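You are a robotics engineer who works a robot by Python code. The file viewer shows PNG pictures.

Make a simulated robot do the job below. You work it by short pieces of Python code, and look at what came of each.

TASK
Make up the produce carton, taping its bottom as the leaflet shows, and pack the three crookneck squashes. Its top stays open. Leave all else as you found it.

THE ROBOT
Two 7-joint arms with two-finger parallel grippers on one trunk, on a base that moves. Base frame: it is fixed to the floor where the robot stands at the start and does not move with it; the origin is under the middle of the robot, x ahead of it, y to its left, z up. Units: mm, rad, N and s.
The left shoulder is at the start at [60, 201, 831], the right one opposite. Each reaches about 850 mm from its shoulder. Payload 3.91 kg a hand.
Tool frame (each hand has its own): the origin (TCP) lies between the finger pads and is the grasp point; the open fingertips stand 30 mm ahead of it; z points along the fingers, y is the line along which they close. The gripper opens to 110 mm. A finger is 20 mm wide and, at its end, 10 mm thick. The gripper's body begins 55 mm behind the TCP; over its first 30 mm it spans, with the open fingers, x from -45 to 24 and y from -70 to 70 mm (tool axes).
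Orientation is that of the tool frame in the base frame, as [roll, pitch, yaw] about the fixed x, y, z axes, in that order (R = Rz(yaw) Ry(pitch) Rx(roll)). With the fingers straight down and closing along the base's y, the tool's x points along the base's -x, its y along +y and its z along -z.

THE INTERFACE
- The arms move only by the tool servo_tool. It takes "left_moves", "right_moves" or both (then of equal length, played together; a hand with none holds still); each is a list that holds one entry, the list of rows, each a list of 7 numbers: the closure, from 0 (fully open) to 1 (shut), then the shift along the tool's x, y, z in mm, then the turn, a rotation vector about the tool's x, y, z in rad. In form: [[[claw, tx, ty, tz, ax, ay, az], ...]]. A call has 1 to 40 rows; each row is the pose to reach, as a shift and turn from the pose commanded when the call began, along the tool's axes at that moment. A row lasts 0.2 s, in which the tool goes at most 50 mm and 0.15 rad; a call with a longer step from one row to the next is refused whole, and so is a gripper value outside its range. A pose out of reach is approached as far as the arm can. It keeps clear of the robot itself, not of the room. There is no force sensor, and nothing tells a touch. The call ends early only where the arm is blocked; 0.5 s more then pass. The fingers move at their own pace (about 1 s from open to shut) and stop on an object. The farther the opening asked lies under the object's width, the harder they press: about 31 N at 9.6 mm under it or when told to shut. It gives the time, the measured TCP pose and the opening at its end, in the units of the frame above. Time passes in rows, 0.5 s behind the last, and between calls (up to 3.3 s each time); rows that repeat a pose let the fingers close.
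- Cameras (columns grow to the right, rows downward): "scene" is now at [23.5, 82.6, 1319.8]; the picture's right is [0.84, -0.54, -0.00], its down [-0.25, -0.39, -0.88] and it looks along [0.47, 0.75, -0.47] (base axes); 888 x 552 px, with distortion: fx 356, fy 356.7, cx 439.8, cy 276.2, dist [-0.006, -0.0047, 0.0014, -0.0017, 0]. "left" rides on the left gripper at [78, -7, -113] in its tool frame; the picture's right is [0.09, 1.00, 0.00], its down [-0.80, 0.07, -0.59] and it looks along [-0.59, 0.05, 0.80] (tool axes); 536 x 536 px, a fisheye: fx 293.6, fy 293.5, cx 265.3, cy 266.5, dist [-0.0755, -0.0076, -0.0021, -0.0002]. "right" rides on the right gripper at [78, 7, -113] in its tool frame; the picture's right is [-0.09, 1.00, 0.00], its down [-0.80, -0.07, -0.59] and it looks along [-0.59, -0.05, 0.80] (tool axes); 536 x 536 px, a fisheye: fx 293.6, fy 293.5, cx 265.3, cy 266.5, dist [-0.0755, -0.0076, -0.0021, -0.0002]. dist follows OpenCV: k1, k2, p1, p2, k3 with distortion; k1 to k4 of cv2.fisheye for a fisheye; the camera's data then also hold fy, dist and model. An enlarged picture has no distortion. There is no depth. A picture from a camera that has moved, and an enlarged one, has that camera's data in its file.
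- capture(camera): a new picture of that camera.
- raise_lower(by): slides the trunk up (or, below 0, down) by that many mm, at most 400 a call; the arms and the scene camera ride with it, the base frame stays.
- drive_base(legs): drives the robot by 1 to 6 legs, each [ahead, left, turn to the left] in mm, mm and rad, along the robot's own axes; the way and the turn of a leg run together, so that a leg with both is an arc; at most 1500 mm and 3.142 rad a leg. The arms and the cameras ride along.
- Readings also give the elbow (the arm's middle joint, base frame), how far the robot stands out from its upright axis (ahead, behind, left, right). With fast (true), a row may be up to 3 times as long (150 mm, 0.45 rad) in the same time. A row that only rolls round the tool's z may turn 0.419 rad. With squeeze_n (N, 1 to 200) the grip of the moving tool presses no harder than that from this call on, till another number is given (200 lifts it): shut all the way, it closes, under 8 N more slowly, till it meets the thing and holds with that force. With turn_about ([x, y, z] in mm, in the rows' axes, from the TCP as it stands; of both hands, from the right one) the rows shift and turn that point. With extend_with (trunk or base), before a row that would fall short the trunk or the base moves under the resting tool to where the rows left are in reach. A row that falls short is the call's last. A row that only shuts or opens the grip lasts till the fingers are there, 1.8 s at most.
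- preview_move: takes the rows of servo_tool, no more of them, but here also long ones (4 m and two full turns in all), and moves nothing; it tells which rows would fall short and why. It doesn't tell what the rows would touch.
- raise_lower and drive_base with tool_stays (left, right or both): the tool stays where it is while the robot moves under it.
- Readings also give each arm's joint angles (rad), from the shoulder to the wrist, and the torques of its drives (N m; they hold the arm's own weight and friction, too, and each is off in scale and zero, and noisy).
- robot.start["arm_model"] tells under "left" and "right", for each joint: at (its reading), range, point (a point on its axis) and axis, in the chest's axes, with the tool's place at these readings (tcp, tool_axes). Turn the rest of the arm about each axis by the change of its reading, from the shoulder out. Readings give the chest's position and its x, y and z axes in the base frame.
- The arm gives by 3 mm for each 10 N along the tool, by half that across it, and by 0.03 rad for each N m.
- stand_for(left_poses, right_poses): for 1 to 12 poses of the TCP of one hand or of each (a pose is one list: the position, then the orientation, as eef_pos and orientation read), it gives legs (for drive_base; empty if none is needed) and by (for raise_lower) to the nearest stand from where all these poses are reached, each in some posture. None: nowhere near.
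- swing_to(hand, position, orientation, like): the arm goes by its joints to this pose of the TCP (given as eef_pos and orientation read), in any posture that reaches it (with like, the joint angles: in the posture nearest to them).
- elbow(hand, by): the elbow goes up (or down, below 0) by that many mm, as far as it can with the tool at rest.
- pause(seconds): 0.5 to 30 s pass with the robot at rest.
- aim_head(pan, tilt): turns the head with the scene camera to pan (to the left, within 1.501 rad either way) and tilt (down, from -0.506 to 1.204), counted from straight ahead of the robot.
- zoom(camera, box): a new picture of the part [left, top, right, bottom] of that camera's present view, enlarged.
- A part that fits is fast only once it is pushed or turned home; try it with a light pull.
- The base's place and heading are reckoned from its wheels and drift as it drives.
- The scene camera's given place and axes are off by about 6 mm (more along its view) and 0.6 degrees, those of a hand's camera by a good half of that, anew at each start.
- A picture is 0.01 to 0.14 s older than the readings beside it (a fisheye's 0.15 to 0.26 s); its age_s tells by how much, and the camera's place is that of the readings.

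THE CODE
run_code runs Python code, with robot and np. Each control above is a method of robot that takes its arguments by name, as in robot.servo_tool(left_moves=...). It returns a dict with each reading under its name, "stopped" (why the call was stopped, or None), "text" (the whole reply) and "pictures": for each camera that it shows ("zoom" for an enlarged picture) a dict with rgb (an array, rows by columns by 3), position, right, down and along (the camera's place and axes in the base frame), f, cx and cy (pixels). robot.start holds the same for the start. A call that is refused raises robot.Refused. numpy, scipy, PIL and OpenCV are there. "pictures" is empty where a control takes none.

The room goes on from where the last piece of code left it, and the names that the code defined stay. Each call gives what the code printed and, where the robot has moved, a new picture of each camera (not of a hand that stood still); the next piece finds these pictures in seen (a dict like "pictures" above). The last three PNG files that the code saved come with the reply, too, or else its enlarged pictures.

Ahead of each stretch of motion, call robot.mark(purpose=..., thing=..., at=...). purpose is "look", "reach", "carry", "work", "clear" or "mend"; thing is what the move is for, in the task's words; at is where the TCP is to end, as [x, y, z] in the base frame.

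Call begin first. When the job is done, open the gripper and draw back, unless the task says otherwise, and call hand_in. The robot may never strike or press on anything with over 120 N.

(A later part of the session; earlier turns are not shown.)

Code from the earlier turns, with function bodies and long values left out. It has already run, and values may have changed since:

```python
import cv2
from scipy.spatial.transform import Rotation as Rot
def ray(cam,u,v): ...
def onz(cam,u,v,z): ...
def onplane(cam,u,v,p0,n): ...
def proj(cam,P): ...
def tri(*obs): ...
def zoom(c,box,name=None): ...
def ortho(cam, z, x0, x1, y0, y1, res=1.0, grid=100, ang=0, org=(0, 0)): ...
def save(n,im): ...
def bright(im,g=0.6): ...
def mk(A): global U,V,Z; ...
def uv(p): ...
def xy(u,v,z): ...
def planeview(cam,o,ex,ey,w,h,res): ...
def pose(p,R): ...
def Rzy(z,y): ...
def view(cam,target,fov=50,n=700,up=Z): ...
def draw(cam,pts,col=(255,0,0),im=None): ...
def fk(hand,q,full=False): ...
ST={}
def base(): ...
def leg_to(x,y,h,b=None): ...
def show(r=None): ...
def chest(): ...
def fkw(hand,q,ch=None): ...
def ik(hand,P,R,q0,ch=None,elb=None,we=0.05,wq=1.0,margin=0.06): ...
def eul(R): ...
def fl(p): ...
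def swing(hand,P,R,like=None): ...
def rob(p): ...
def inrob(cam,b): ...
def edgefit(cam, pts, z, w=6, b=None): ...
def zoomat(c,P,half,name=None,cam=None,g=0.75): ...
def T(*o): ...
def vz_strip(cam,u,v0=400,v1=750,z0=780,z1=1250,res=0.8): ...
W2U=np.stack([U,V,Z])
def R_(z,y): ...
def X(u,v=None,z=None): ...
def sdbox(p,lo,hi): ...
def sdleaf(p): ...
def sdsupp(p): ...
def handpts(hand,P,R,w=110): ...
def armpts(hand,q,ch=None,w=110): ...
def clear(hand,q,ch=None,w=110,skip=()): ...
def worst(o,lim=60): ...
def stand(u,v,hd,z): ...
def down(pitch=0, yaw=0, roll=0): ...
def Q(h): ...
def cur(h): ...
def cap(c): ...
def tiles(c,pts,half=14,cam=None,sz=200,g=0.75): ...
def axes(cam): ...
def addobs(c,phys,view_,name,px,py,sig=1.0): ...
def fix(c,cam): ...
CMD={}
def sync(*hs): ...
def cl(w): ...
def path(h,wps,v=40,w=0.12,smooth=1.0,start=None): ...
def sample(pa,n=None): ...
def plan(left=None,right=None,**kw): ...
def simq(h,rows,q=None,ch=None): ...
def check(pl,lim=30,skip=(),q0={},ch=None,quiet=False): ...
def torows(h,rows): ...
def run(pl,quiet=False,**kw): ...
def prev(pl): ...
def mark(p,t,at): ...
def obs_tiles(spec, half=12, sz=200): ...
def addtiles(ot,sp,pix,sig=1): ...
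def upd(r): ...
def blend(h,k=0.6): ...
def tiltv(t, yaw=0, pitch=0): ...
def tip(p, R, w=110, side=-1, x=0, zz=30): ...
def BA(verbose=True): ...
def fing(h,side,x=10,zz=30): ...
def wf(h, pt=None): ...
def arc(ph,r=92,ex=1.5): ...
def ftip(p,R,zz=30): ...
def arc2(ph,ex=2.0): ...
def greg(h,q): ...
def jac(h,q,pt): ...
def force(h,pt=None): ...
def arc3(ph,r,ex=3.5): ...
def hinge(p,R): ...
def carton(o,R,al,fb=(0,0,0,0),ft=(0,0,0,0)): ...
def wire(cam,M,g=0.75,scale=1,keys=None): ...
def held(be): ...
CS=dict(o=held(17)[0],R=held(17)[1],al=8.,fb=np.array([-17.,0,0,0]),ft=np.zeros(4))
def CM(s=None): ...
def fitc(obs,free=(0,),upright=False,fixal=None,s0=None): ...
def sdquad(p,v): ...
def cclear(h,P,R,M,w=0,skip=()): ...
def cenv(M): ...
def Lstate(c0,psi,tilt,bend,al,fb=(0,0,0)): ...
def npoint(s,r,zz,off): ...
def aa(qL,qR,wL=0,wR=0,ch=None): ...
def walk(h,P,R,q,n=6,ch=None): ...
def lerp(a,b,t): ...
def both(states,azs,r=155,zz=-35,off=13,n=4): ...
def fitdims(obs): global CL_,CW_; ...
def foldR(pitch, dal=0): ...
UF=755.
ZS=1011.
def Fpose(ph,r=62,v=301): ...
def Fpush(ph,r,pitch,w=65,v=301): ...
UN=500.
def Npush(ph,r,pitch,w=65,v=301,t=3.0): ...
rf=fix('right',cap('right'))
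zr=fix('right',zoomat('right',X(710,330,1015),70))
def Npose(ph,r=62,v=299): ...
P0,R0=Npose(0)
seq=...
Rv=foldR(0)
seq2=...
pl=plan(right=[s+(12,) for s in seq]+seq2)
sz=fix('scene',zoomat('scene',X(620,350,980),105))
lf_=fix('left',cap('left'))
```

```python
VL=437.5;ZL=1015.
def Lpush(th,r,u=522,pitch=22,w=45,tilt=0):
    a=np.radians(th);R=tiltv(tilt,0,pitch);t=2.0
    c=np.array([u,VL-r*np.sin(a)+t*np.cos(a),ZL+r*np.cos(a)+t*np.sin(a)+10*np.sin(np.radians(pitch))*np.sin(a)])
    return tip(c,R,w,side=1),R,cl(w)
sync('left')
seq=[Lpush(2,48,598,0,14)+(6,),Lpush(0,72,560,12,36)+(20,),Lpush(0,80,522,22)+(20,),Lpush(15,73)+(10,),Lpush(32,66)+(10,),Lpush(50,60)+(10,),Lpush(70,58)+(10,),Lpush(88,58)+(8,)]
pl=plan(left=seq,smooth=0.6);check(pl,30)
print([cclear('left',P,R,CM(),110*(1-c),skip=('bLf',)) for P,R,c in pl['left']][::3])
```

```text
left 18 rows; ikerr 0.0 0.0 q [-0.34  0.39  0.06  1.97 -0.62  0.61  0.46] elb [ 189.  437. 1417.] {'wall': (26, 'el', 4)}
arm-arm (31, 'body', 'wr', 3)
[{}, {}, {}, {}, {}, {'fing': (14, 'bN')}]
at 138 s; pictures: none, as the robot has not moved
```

```python
pl=plan(left=seq[:6],smooth=0.6)
mark('work','produce carton (fold the first long flap)',seq[-1][0])
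run(pl);print(force('left'),force('right'))
CS['fb']=np.array([50.,92,0,92])
sz=fix('scene',zoomat('scene',X(620,350,980),105));save('z1.png',wire(sz,CM(),keys='wb'))
```

```text
left at [ 512.2  369.9 1086.3] err [ 1.4 -0.4  0.5] rot [ 0.015 -0.003  0.005] w 45.1 elb [ 166.  442. 1419.] q [-0.32  0.32  0.08  1.91 -0.57  0.72  0.38] {}
[-0.  -3.9 -8.4] [ 0.3  1.9 -1.6]
at 141 s; pictures: scene, left, z1.png
```

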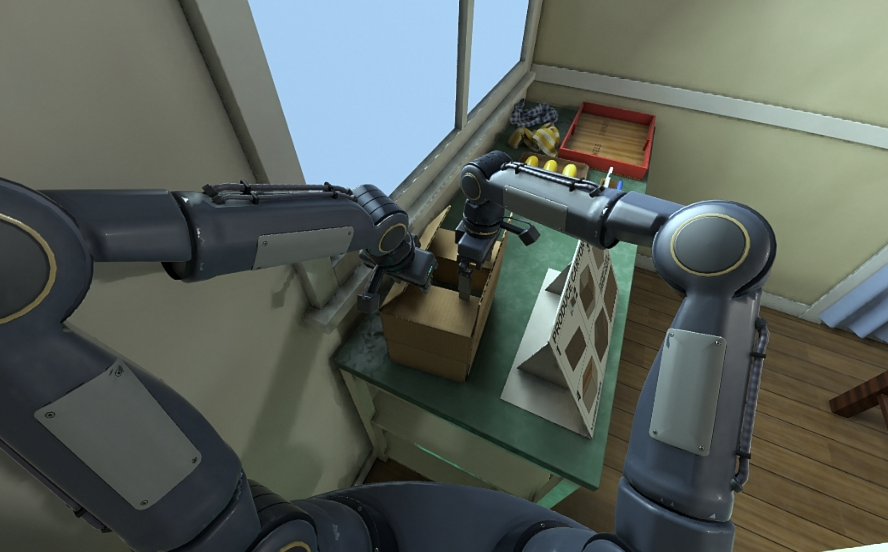

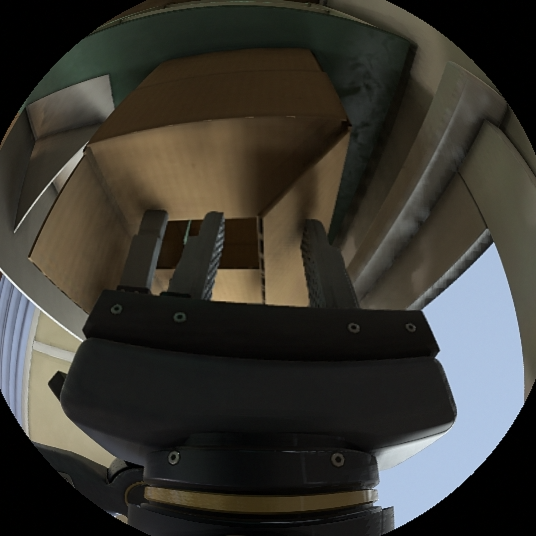

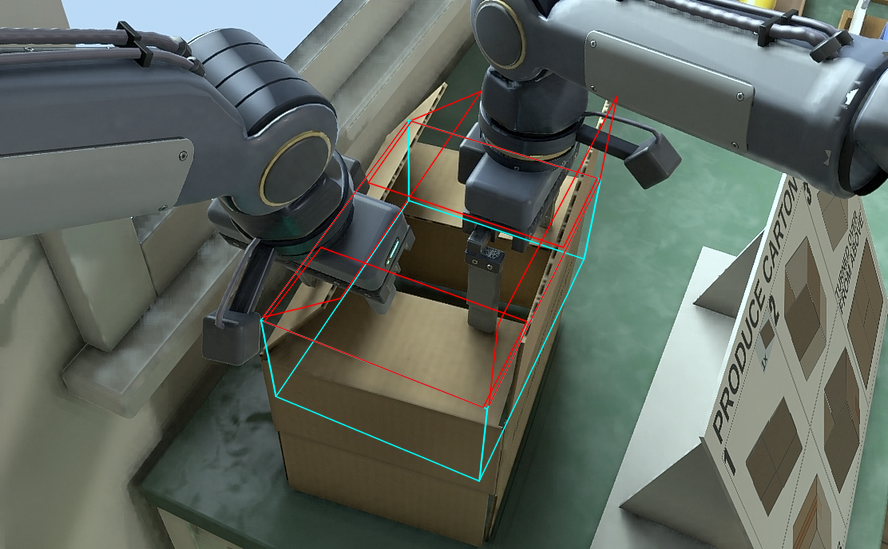

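```python
lf_=fix('left',cap('left'))
ob=[(sz,'wLf',0,262,350),(sz,'wN',0,502,430),(sz,'bR',2,528,347),(sz,'bLf',2,446,84),(sz,'wF',0,412,143),(sz,'tN',2,288,490),(sz,'wN',3,495,497),(sz,'wLf',3,278,428),
(lf_,'wN',0,87,149),(lf_,'wLf',0,349,123),(lf_,'bR',2,29,259),(lf_,'tN',3,158,63),(lf_,'tN',2,309,50),(lf_,'bLf',3,261,217)]
fitc(ob,free=(0,2));save('z1.png',wire(sz,CM(),keys='wb'));save('z2.png',wire(lf_,CM(),scale=1.5))
print(uv(fing('left',1,0)),uv(fing('right',1,0)),uv(fing('right',-1,0)));print({k:uv(v[0]).round() for k,v in CM().items() if k[0]=='w'})
```

```text
o [ 473.1  416.2 1013.4] yaw,pitch,roll [ 2.5  0.5 -0.2] al 94.3 fb [29.9 92.  -2.2 92. ] ft [0. 0. 0. 0.] res [4.6 4.4 2.3 6.7 6.6 5.1 1.7 3.  3.5 1.6 2.7 4.6 1.5 6.6]
[ 523.425  393.631 1058.88 ] [ 572.218  285.636 1011.167] [ 683.215  285.479 1010.435]
{'wLf': array([ 473.,  416., 1013.]), 'wF': array([ 728.,  427., 1011.]), 'wR': array([ 750.,  247., 1012.]), 'wN': array([ 495.,  235., 1014.])}
at 141 s; pictures: z1.png, z2.png
```

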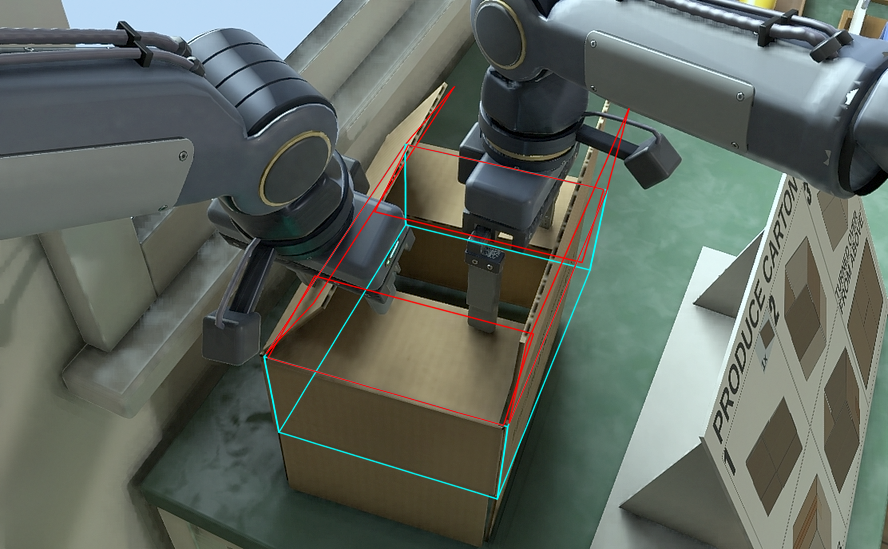

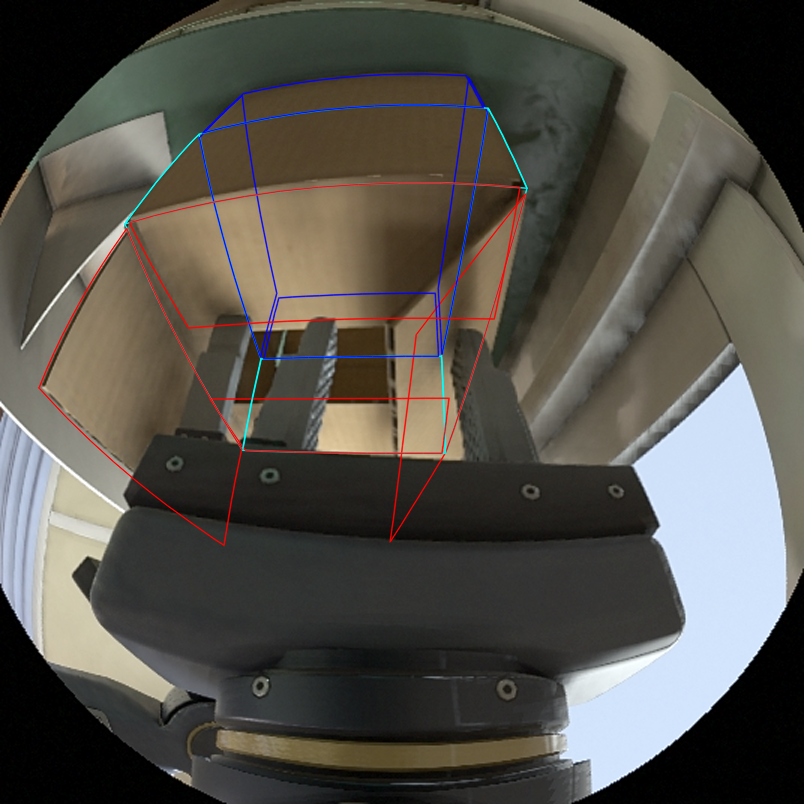

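```python
VL=418.5
print(uv(Lpush(30,47)[0]),uv(CMD['left'][0]))
seq=[Lpush(40,46)+(7,),Lpush(55,45)+(7,),Lpush(72,46)+(7,),Lpush(88,47)+(6,)]
pl=plan(left=seq,smooth=0.5);check(pl,25)
mark('work','produce carton (fold the first long flap)',seq[-1][0])
run(pl);print(force('left'),force('right'),uv(fing('left',1,0)),uv(fing('left',-1,0)))
CS['fb']=np.array([88.,92,0,92])
sz=fix('scene',zoomat('scene',X(620,350,980),105));save('z1.png',wire(sz,CM(),keys='wb'))
```

```text
[ 510.762  374.232 1086.392] [ 510.762  370.323 1085.785]
left 8 rows; ikerr 0.0 0.0 q [-0.36  0.39  0.05  1.97 -0.63  0.61  0.49] elb [ 191.  433. 1417.] {}
arm-arm (30, 'body', 'body', 5)
left at [ 512.9  349.1 1048.9] err [ 2.2 -0.  -1.3] rot [ 0.014 -0.003  0.004] w 45.1 elb [ 193.  431. 1416.] q [-0.38  0.4   0.04  1.97 -0.66  0.61  0.52] {}
[-0.9 -3.8 -6.8] [-0.3  1.  -0.4] [ 524.172  372.725 1021.436] [ 524.352  326.23  1020.807]
at 143 s; pictures: scene, left, z1.png
```

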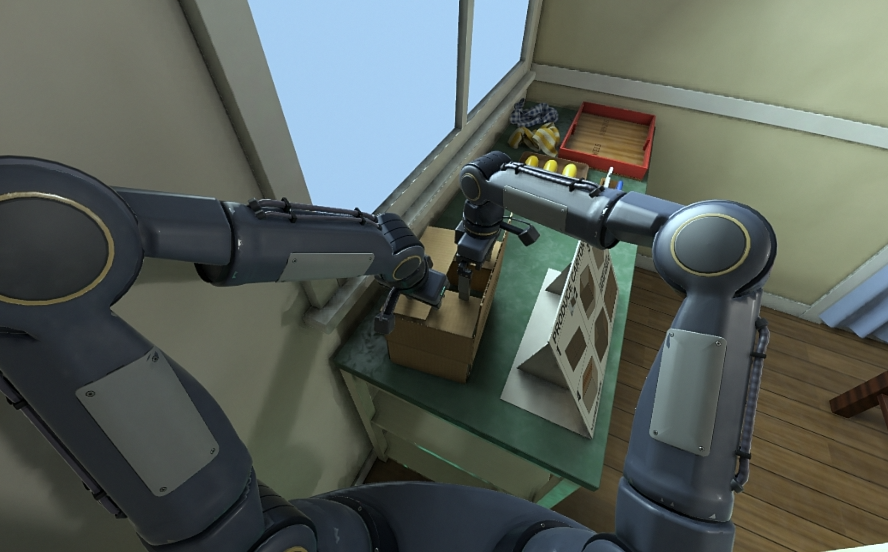

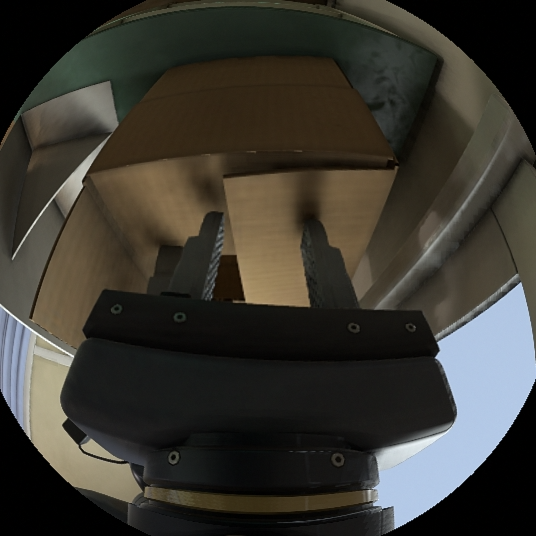

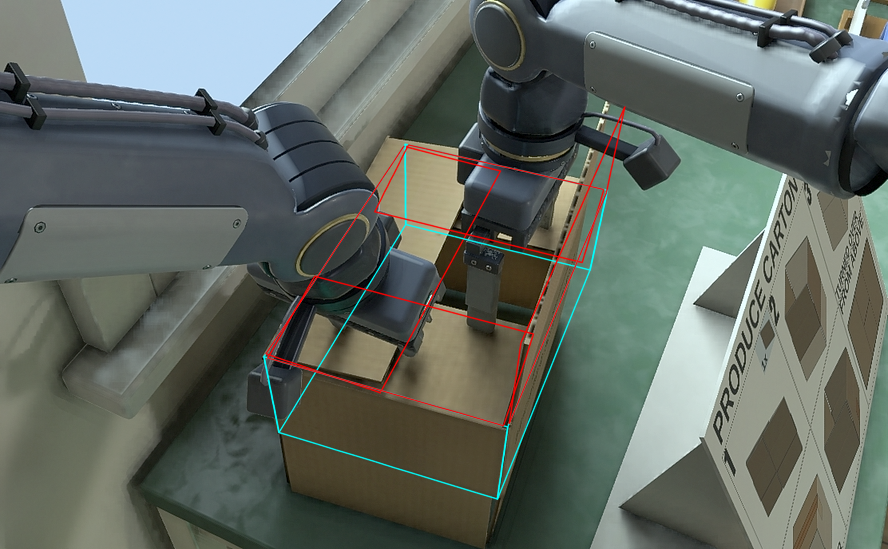

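```python
lf_=fix('left',cap('left'));rf=fix('right',cap('right'))
save('z1.png',cv2.resize(bright(lf_['rgb'],0.7),None,fx=2,fy=2,interpolation=cv2.INTER_CUBIC)[60:760])
save('z2.png',bright(sz['rgb'],0.7));save('z3.png',wire(rf,CM(),scale=1.5))
```

```text
at 143 s; pictures: z1.png, z2.png, z3.png
```

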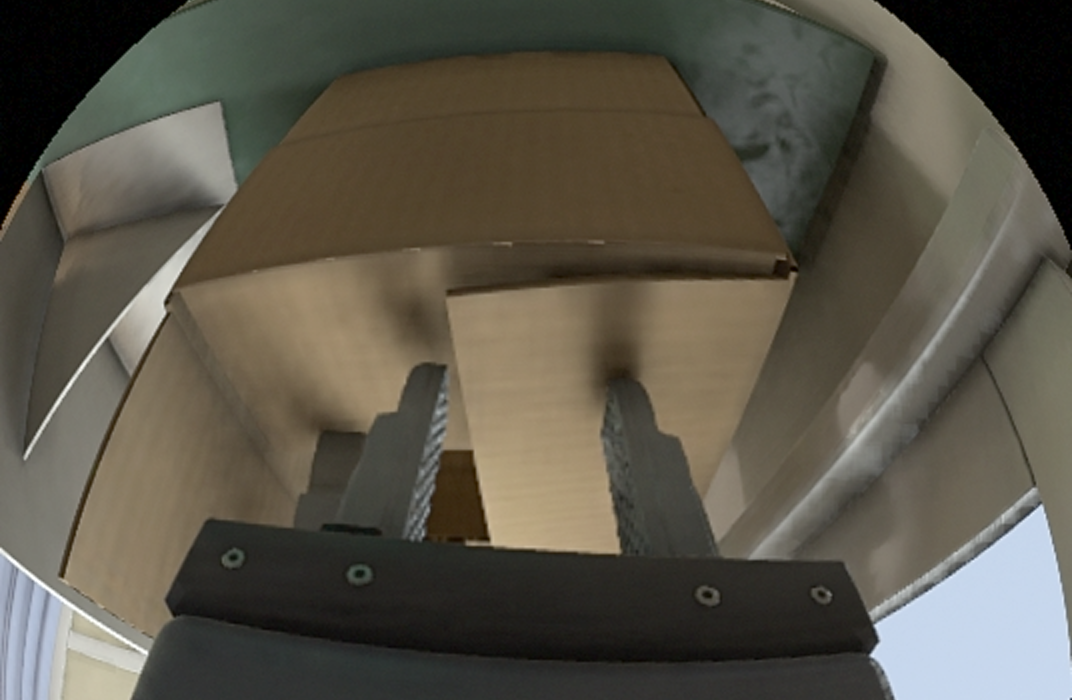

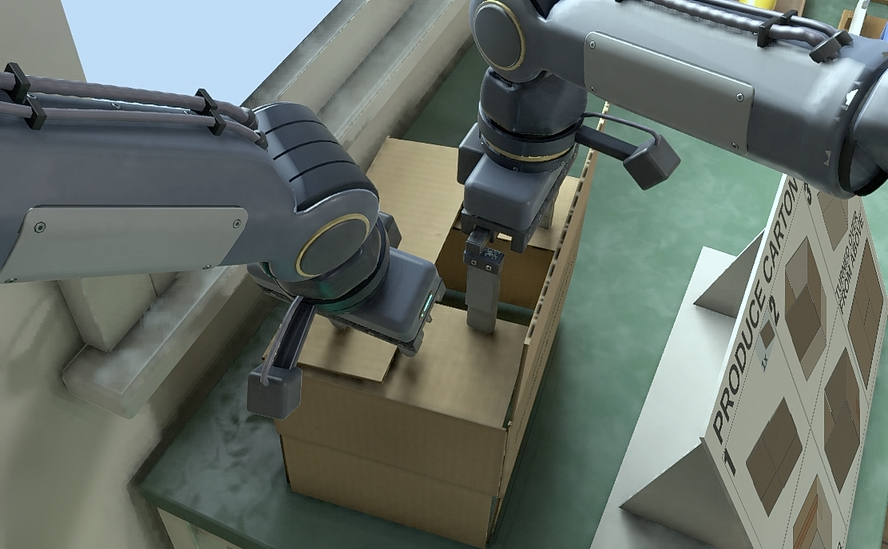

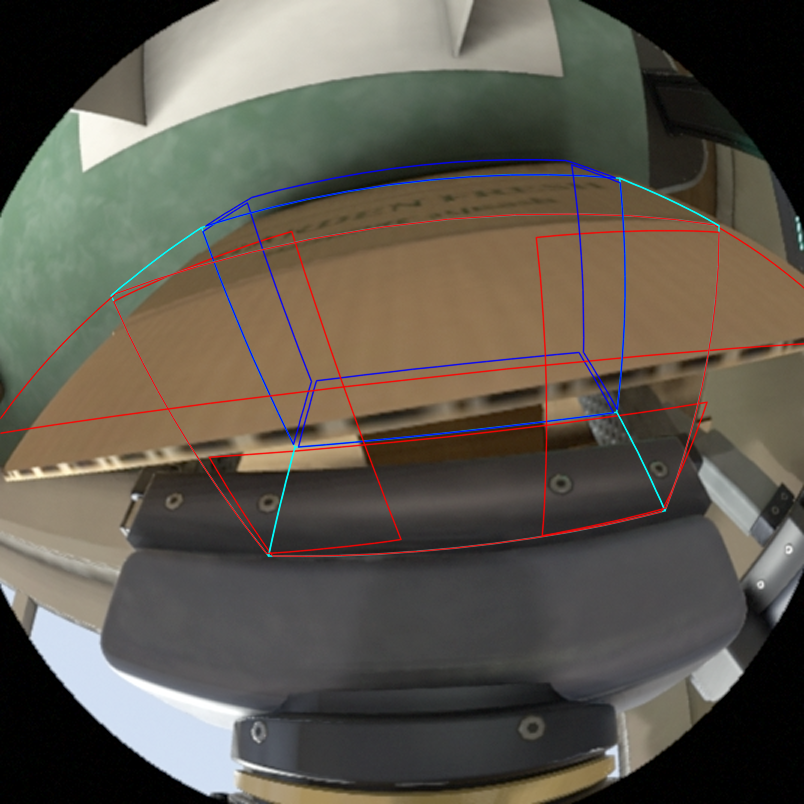

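```python
ob=[(lf_,'wN',0,85,180),(lf_,'wLf',0,395,164),(lf_,'bLf',3,224,176.5),(lf_,'bR',2,31,318.5),(lf_,'tN',3,169,68.5),(lf_,'tN',2,332,58),(lf_,'wLf',3,352,87),
(sz,'wF',0,388,137),(sz,'wN',0,503,428),(sz,'bR',2,529,344),(sz,'bLf',3,382,381),(sz,'tN',2,292,492),(sz,'wN',3,495,496),(rf,'wR',0,76,222),(rf,'bR',3,3,315)]
for CL_,CW_ in((255,182),(258,186),(257,184)): fitc(ob,free=(0,2),upright=True)
save('z1.png',wire(sz,CM(),keys='wb'));print({k:uv(v[0]).round() for k,v in CM().items() if k[0]=='w'})
```

```text
o [ 468.   413.9 1013.8] yaw,pitch,roll [ 6.4 -0.   0. ] al 92.1 fb [81.3 92.  -1.6 92. ] ft [0. 0. 0. 0.] res [3.2 3.5 1.5 4.6 4.3 3.1 4.3 3.8 4.3 1.8 1.7 2.4 3.3 4.2 1.2]
o [ 468.4  415.5 1013. ] yaw,pitch,roll [6.7 0.1 0. ] al 91.7 fb [82.1 92.  -0.2 92. ] ft [0. 0. 0. 0.] res [4.2 4.6 1.1 3.9 4.9 4.2 5.6 3.2 6.7 1.6 2.2 3.3 5.7 3.4 1.2]
o [ 468.2  414.7 1013.4] yaw,pitch,roll [6.6 0.  0. ] al 91.8 fb [81.7 92.  -0.9 92. ] ft [0. 0. 0. 0.] res [3.6 4.  0.9 4.2 4.4 3.5 4.9 3.1 5.5 1.7 1.8 2.8 4.5 3.4 1.2]
{'wLf': array([ 468.,  415., 1013.]), 'wF': array([ 724.,  444., 1013.]), 'wR': array([ 750.,  262., 1013.]), 'wN': array([ 495.,  233., 1013.])}
at 143 s; pictures: z1.png
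```

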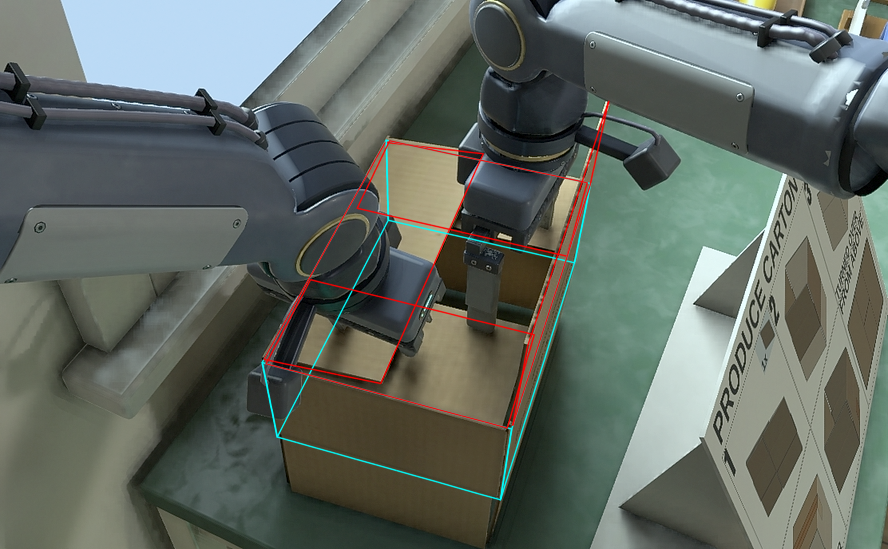

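```python
CL_,CW_=255.,182.;fitc(ob,free=(0,2),upright=True)
def cf(x,y,z):
    # carton frame (x along the seam from the near wall, y toward the window from the seam, z up from the crease) -> table coordinates
    Rc=W2U@CS['R'];a=np.radians(CS['al']);o=uv(CS['o'])+Rc@np.array([-np.cos(a),-np.sin(a),0])*CW_/2
    p=o+Rc@np.array([x,y,0]);p[2]=1015+z;return p
def cyaw(): return np.degrees(np.arctan2(*(W2U@CS['R'])[[1,0],0]))
psi=cyaw();print(psi,cf(0,0,0),cf(255,0,0))
def Rpush(th,r,tilt=30,x=150,ex=0):
    a=np.radians(th);R=tiltv(tilt,psi)@Rot.from_euler('z',-np.pi/2).as_matrix()
    c=cf(x,-91+r*np.sin(a)-2*np.cos(a),r*np.cos(a)+2*np.sin(a));return X(c)-(30-ex)*R[:,2],R,1.0
print(uv(Rpush(0,91)[1][:,0]))
Ra=tiltv(-8,psi,22);pf=uv(fing('left',1,0));print(pf)
pf=np.array([pf[0],pf[1]+1,1020.5])
P1,R1,_=Rpush(0,91,ex=-12)
pl=plan(left=[(tip(pf,Ra,45,1),Ra,None,8),(tip(pf,Ra,0,1),Ra,1.0,5)],right=[(X(628,287,1100),None,None,20),(X(632,275,1160),foldR(0),cl(60)),(P1+X(0,0,22),R1,1.0,25),(P1,R1,1.0,10)])
check(pl,30);CS['fb'][0]=88
print([cclear('right',P,R,CM(),110*(1-c),skip=('bF','bN')) for P,R,c in pl['right']])
```

```text
o [ 468.   413.9 1013.8] yaw,pitch,roll [ 6.4 -0.   0. ] al 92.1 fb [81.3 92.  -1.6 92. ] ft [0. 0. 0. 0.] res [3.2 3.5 1.5 4.6 4.3 3.1 4.3 3.8 4.3 1.8 1.7 2.4 3.3 4.2 1.2]
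6.40347231353022 [ 481.391  323.866 1015.   ] [ 734.8    352.306 1015.   ]
[ 0.097 -0.861 -0.5  ]
[ 524.172  372.725 1021.436]
left 14 rows; ikerr 0.0 0.0 q [-0.2   0.37  0.1   1.96 -0.46  0.56  0.37] elb [ 183.  453. 1413.] {'wall': (25, 'el', 11)}
right 14 rows; ikerr 0.0 0.0 q [ 0.34  0.65  0.87  1.4  -0.42  1.14 -0.83] elb [ 473. -128. 1338.] {}
arm-arm (26, 'body', 'fing', 2)
[{'j7': (28, 'bR'), 'body': (8, 'bR'), 'fing': (17, 'bR')}, {'body': (15, 'bR'), 'fing': (18, 'bR')}, {'fing': (18, 'bR')}, {'fing': (20, 'bR')}, {'fing': (17, 'bR')}, {'fing': (25, 'bR')}, {'fing': (27, 'bR')}, {'fing': (26, 'bR')}, {'fing': (27, 'bR')}, {'fing': (29, 'bR')}, {'fing': (27, 'bR')}, {'fing': (19, 'bR')}, {'fing': (13, 'bR')}, {'fing': (11, 'bR')}]
at 143 s; pictures: none, as the robot has not moved
```

```python
mark('reach','produce carton (second long flap)',P1)
run(pl);print(force('left'),force('right'))
sz=fix('scene',zoomat('scene',X(620,350,980),105));save('z1.png',wire(sz,CM(),keys='wb'))
zr=fix('right',zoomat('right',cur('right')[0]+X(0,20,-35),60,'z2.png'))
```

```text
left at [ 514.6  375.1 1047.5] err [ 2.  -1.2 -0.5] rot [ 0.008 -0.004  0.003] w 0.0 elb [ 182.  445. 1414.] q [-0.22  0.37  0.09  1.96 -0.48  0.56  0.4 ] {'wall': (29, 'el')}
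right at [ 643.8  226.5 1142.4] err [ 0.6 -0.8  0. ] rot [-0.003  0.004 -0.003] w 0.0 elb [ 472. -128. 1339.] q [ 0.35  0.65  0.88  1.4  -0.42  1.14 -0.82] {}
[-0.1  0.2 -5.9] [-0.  -0.9  0.5]
at 146 s; pictures: scene, right, left, z1.png, z2.png
```

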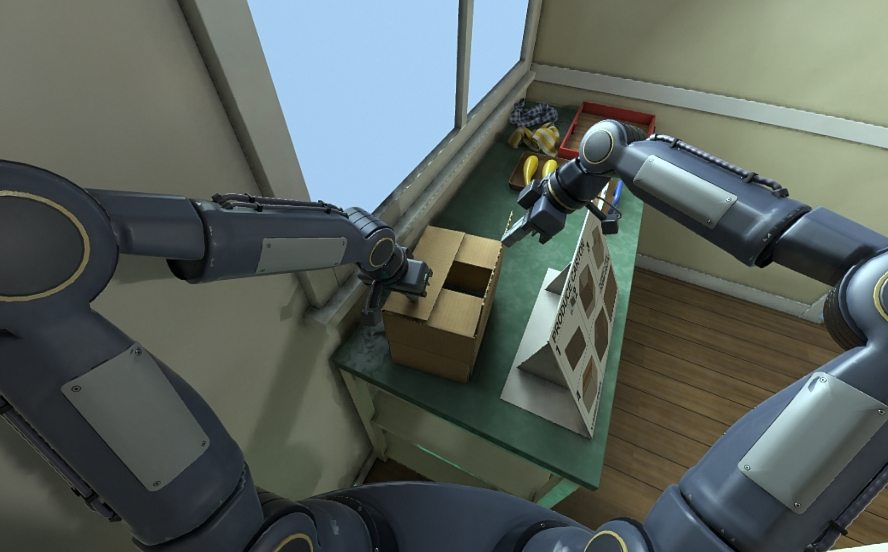

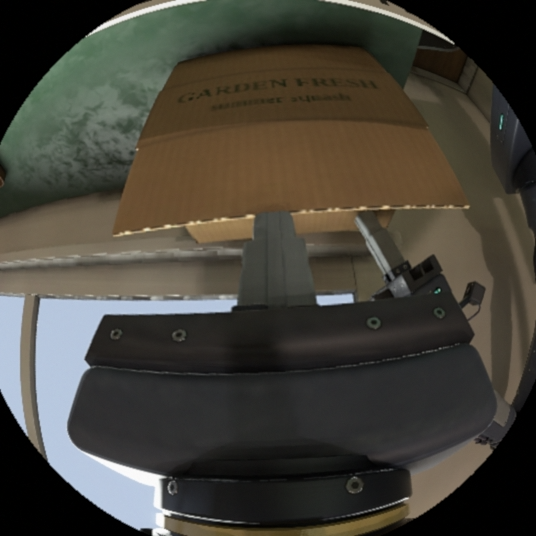

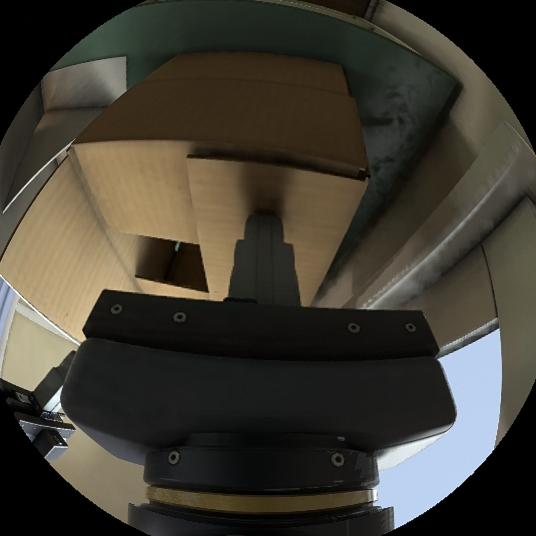

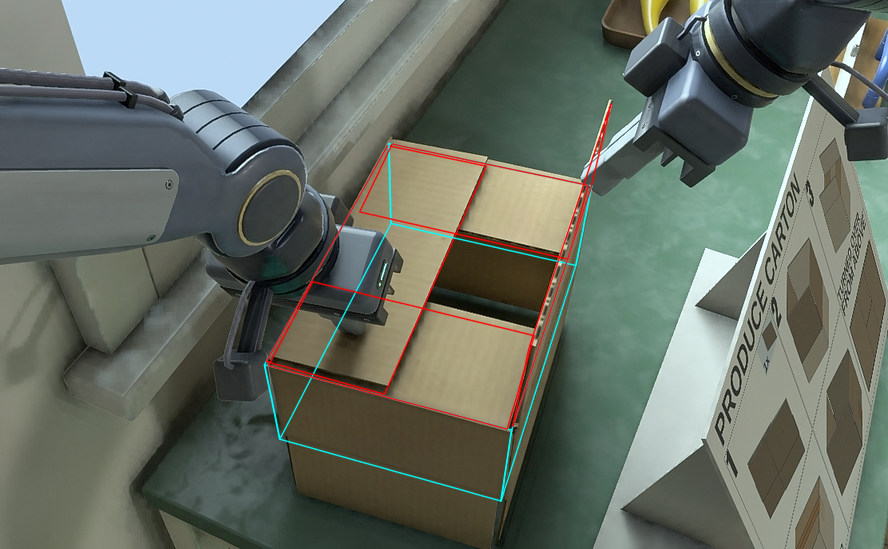

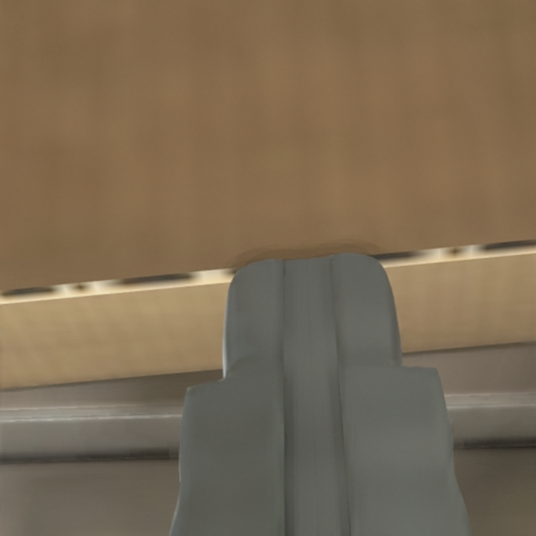

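```python
rf=fix('right',cap('right'))
e1,_=T((rf,114,235),(sz,611,100));e2,_=T((rf,469,207),(sz,535,345));h2,er=T((rf,427,127),(sz,514,427));print(e1,e2,h2,er,_)
print('model',cf(3,-91,91),cf(252,-91,91),cf(0,-91,0))
print('fingertip',uv(cur('right')[0]+30*cur('right')[1][:,2]))
print('Lf corners',T((rf,187,223),(sz,486,156)),T((fix('left',cap('left')),187,155),(sz,386,386)))
```

```text
[ 751.3  260.7 1104.3] [ 501.8  228.9 1104.4] [ 498.1  232.8 1012.7] [0.2, 0.2] [0.2, 0.2]
model [ 494.521  233.769 1106.   ] [ 741.968  261.539 1106.   ] [ 491.54   233.434 1015.   ]
fingertip [ 642.045  241.38  1116.381]
Lf corners (array([ 720. ,  349.3, 1039.8]), [2.8, 2.8]) (array([ 482.9,  323.2, 1023.4]), [0.7, 0.7])
at 146 s; pictures: none, as the robot has not moved
```

```python
def Rpush(th,r,tilt=30,x=150,ex=0):
    a=np.radians(th);R=tiltv(tilt,psi)@Rot.from_euler('z',-np.pi/2).as_matrix()
    c=cf(x,-92.5+r*np.sin(a)-1.5*np.cos(a),-1.5+r*np.cos(a)+1.5*np.sin(a))
    lift=10*np.sin(np.radians(max(0,th+tilt-90)))
    return X(c)-(30-ex+lift)*R[:,2],R,1.0
blend('right')
pl=plan(right=[Rpush(-1,91,ex=2)+(6,)]+[Rpush(t,91,ex=2.5)+(10,) for t in(8,16,24,32,40,50)],left=[(CMD['left'][0]+X(0,0,-3.5),None,None,3),(CMD['left'][0]+X(0,0,-3.6),None,None,0.015)],smooth=0.5);check(pl,25)
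mark('work','produce carton (fold the second long flap)',Rpush(88,70,10)[0])
run(pl);print(force('left'),force('right'))
CS['fb'][2]=50
sz=fix('scene',zoomat('scene',X(620,350,980),105));save('z1.png',wire(sz,CM(),keys='wb'))
```

```text
left 12 rows; ikerr 0.0 0.0 q [-0.2   0.37  0.1   1.96 -0.46  0.55  0.37] elb [ 185.  452. 1412.] {}
right 12 rows; ikerr 0.0 0.0 q [ 0.16  0.81  0.79  1.36 -0.53  1.02 -0.7 ] elb [ 505.  -74. 1314.] {}
arm-arm (52, 'body', 'body', 11)
left at [ 513.4  375.7 1045.7] err [ 0.8 -0.6  1.3] rot [ 0.01  -0.004  0.004] w 0.0 elb [ 185.  447. 1416.] q [-0.22  0.38  0.08  1.96 -0.49  0.55  0.4 ] {'wall': (28, 'el')}
right at [ 635.3  304.  1101. ] err [0.6 0.7 4. ] rot [ 0.004 -0.     0.001] w 0.0 elb [ 504.  -75. 1318.] q [ 0.16  0.8   0.79  1.36 -0.51  1.02 -0.71] {}
[ 0.3 -1.1 -8.9] [ 2.3 -0.5 -5.4]
at 149 s; pictures: scene, right, z1.png
```

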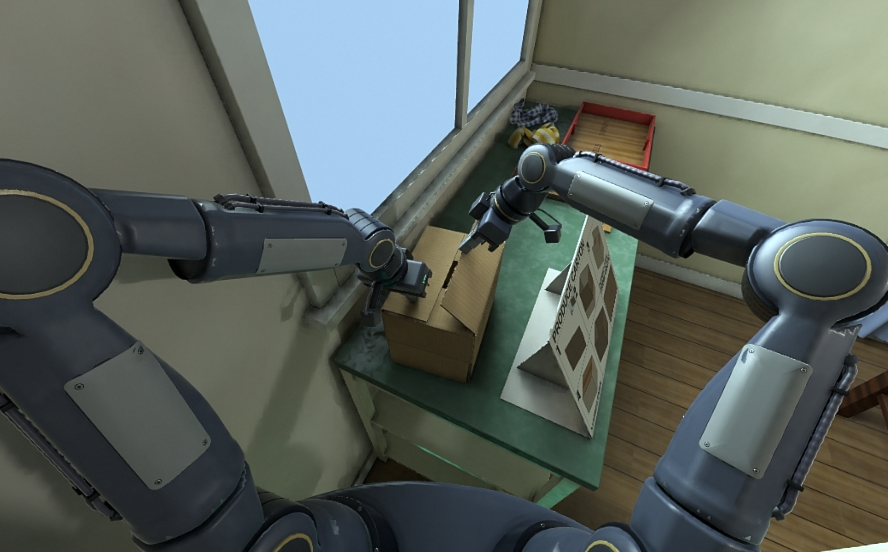

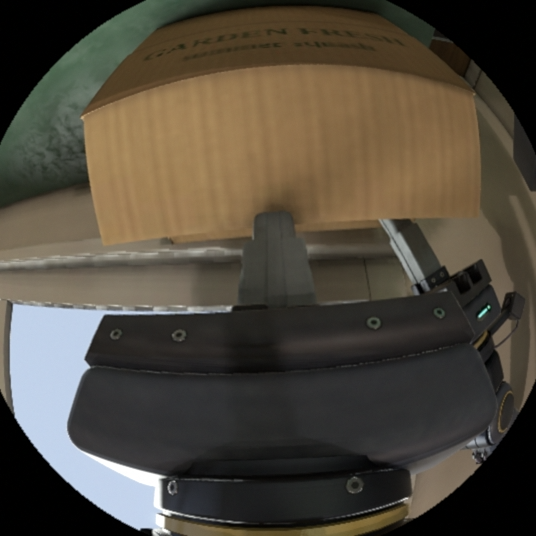

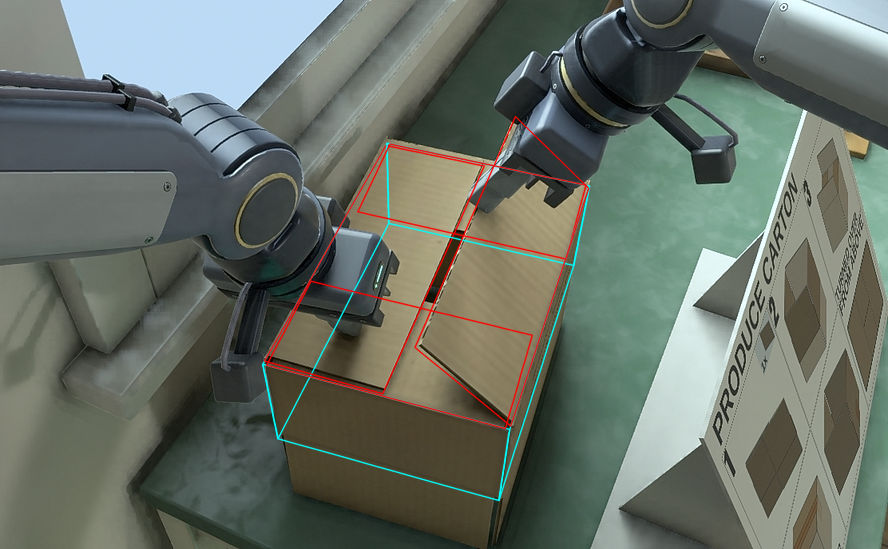

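```python
pl=plan(right=[Rpush(60,89,28,ex=1.5)+(10,),Rpush(72,85,22,ex=1)+(10,),Rpush(82,80,15,ex=1)+(8,),Rpush(88,78,12,ex=0)+(6,)],smooth=0.5);check(pl,25)
run(pl);print(force('left'),force('right'),uv(cur('right')[0]+30*cur('right')[1][:,2]),uv(fing('left',1,0)))
CS['fb'][2]=88
sz=fix('scene',zoomat('scene',X(620,350,980),105));save('z1.png',wire(sz,CM(),keys='w'))
lf_=fix('left',cap('left'));zl=fix('left',zoomat('left',X(cf(5,0,0)),60,'z2.png'))
```

```text
right 7 rows; ikerr 0.0 0.0 q [-0.08  0.92  0.6   1.22 -0.67  1.21 -0.58] elb [ 508.   -1. 1306.] {}
arm-arm (24, 'body', 'body', 4)
right at [ 633.   322.1 1050.4] err [0.2 2.6 1.6] rot [0.006 0.001 0.002] w 0.0 elb [ 507.   -2. 1310.] q [-0.08  0.92  0.6   1.22 -0.66  1.2  -0.58] {}
[-0.1  1.8 -8.7] [ 1.2 -2.9 -4.6] [ 632.241  328.499 1021.097] [ 525.893  372.194 1017.505]
at 151 s; pictures: scene, right, z1.png, z2.png
```

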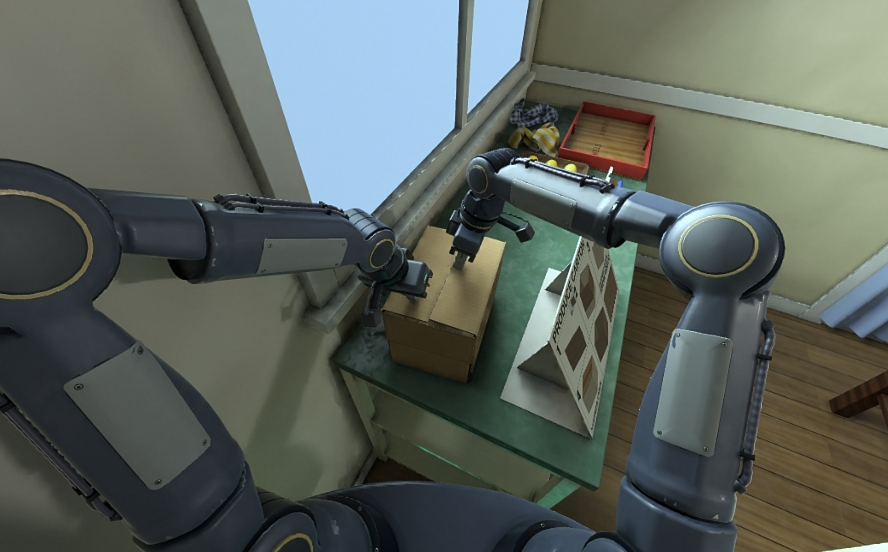

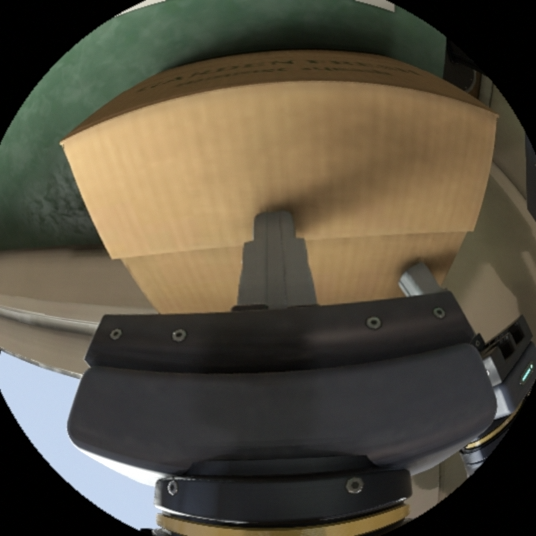

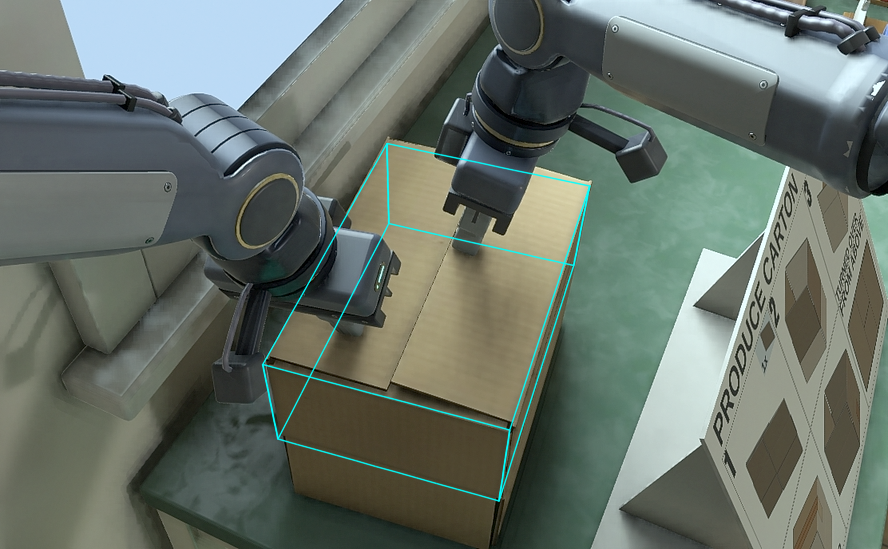

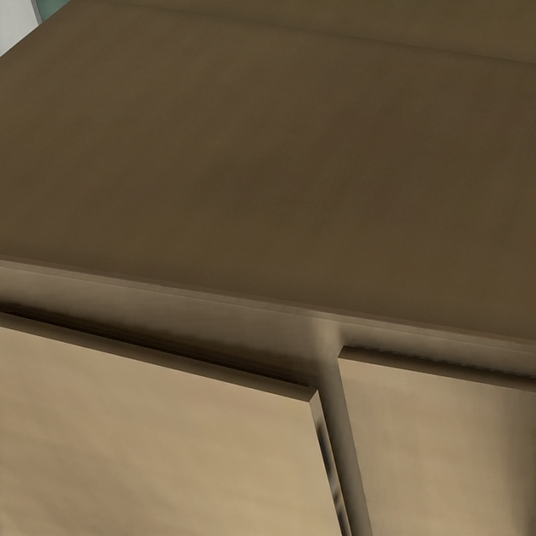

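```python
ex_=X(np.cos(np.radians(psi)),np.sin(np.radians(psi)),0)
mark('work','produce carton (square it and hold both long flaps)',X(cf(50,0,30)))
run(plan(right=[(CMD['right'][0]-10*ex_+X(0,0,-3.5),None,None,4)],smooth=0.3),quiet=True);print(force('left'),force('right'))
pf=uv(CMD['left'][0]+CMD['left'][1]@np.array([0,0,30]));print(pf,cf(50,43,0))
Rb=tiltv(0,psi,22)
pl=plan(left=[(tip(pf+[0,0,1],Ra,84,1),Ra,cl(84),7),(tip(pf+[0,0,0],Rb,84,1),Rb,cl(84),4)],smooth=0.4);check(pl,25)
run(pl);print(force('left'),force('right'))
zl=fix('left',zoomat('left',X(cf(5,0,0)),60,'z2.png'))
sz=fix('scene',zoomat('scene',X(620,350,980),105));save('z1.png',wire(sz,CM(),keys='w'))
```

```text
[ 1.   2.  -9.7] [-2.1 -1.9 -4.5]
[ 524.172  373.725 1016.9  ] [ 526.283  372.174 1015.   ]
left 9 rows; ikerr 0.0 0.0 q [-0.48  0.44 -0.01  1.95 -0.69  0.62  0.71] elb [ 206.  415. 1418.] {}
arm-arm (17, 'body', 'body', 0)
left at [ 518.1  330.8 1046.3] err [0.4 0.1 1.6] rot [ 0.007 -0.012  0.003] w 84.6 elb [ 205.  414. 1419.] q [-0.5   0.44 -0.03  1.96 -0.7   0.62  0.72] {}
[  1.   -0.8 -10.2] [-0.1 -0.2  0.9]
at 154 s; pictures: scene, right, left, z2.png, z1.png
```

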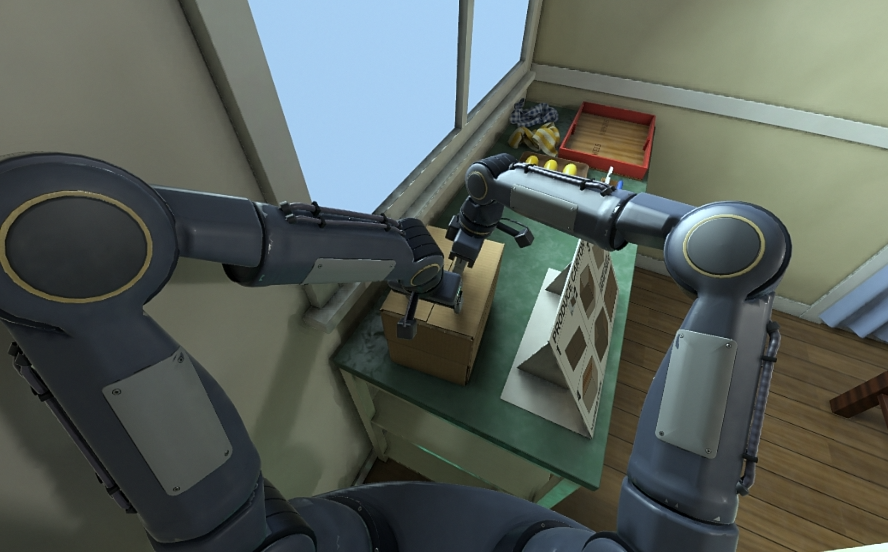

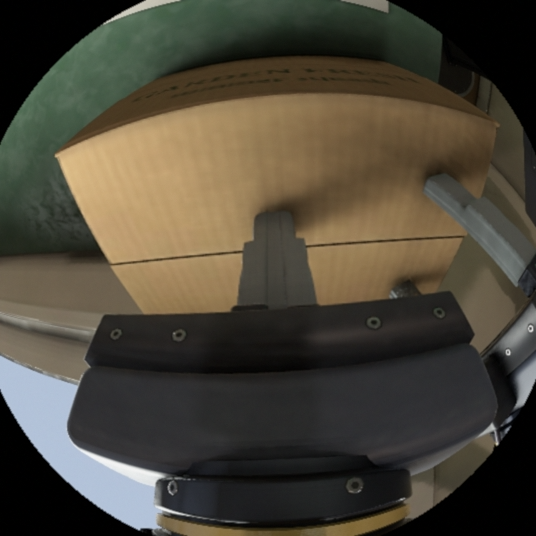

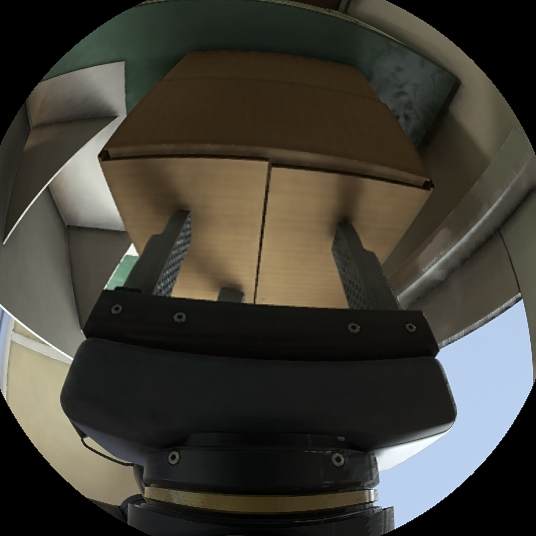

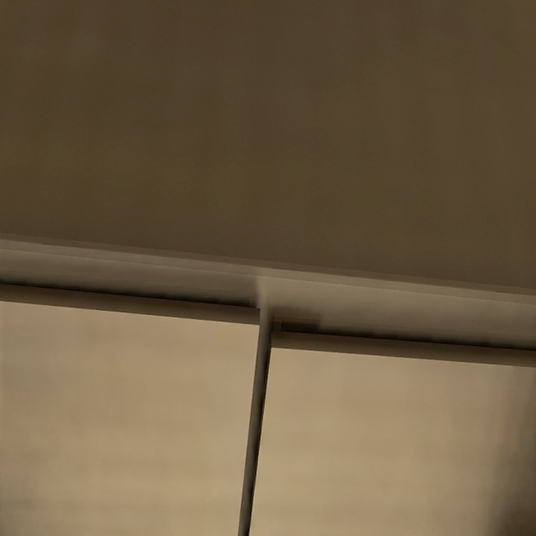

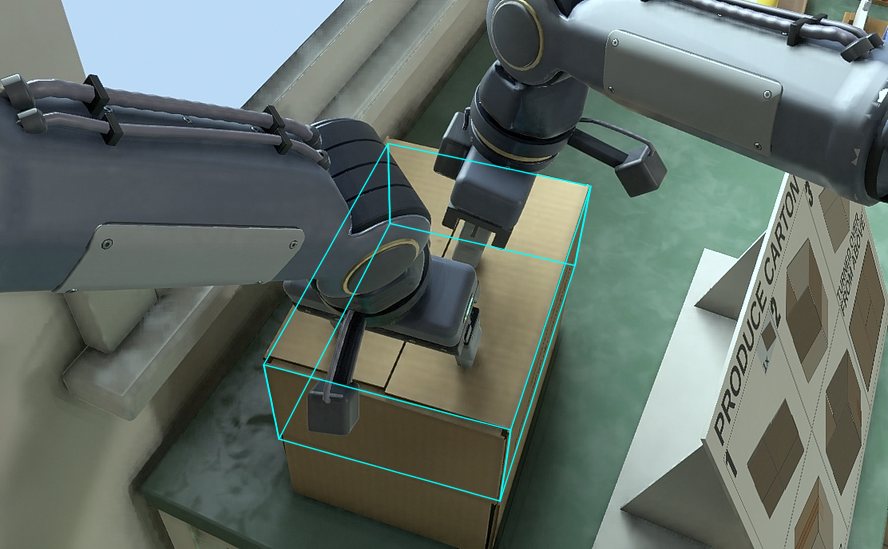

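```python
show()
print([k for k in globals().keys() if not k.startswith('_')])
cs=cap('scene'); cl_=cap('left'); cr=cap('right')
from PIL import Image
Image.fromarray(cs['rgb']).save('s.png');Image.fromarray(cl_['rgb']).save('l.png');Image.fromarray(cr['rgb']).save('r.png')
```

```text
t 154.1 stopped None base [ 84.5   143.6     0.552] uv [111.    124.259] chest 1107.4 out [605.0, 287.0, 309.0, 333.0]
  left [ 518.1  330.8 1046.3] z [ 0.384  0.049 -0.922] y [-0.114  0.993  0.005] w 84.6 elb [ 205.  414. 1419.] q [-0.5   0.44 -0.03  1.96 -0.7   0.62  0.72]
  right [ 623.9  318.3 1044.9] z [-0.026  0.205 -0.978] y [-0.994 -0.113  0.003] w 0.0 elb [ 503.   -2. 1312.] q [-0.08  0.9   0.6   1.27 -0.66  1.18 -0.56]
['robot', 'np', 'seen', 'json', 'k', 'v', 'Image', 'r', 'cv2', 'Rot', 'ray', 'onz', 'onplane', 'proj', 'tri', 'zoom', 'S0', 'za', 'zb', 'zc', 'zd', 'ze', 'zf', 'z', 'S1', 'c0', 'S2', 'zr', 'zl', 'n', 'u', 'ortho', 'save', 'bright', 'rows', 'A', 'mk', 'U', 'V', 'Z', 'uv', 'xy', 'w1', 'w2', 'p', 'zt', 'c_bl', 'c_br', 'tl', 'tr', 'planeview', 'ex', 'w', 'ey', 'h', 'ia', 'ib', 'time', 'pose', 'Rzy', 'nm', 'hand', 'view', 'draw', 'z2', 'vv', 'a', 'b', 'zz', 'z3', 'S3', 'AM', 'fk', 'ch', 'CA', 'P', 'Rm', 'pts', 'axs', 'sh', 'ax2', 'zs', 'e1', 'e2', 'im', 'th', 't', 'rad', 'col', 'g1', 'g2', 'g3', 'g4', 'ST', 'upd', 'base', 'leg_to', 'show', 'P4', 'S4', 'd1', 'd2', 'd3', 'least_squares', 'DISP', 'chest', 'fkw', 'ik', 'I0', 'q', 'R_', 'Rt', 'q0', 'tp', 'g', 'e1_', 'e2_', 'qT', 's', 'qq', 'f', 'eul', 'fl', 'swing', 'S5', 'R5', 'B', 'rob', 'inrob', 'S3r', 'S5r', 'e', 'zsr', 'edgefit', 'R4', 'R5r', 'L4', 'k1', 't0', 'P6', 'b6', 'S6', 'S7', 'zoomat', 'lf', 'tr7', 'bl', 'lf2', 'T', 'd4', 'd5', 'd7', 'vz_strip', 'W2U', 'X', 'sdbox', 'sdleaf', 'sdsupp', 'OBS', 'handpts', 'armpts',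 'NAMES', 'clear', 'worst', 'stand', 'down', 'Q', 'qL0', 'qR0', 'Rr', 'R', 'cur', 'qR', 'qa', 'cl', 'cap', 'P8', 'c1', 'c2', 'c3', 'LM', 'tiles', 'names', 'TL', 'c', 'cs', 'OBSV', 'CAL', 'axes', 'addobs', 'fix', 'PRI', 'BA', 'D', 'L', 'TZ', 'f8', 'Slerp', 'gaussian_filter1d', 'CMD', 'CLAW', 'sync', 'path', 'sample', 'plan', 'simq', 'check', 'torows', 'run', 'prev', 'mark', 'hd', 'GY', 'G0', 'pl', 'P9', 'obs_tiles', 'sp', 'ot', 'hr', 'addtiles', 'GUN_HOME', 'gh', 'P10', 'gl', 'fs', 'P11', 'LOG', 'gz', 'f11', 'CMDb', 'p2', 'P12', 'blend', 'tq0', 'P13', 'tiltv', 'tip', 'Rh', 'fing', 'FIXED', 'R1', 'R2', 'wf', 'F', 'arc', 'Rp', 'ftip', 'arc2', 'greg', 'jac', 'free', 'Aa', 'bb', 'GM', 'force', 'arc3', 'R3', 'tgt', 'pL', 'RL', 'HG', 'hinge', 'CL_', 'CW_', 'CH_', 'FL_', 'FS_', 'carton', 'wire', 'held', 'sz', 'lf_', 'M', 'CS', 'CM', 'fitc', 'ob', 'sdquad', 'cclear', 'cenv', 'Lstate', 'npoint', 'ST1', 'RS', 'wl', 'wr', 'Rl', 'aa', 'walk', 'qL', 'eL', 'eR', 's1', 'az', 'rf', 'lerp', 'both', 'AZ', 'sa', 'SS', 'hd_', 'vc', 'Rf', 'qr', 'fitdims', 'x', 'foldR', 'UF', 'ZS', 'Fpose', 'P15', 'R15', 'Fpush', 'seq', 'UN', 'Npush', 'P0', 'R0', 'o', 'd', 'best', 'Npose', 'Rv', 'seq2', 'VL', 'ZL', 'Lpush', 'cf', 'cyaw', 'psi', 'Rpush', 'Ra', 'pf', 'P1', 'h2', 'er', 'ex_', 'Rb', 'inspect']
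at 154 s; pictures: s.png, l.png, r.png
```

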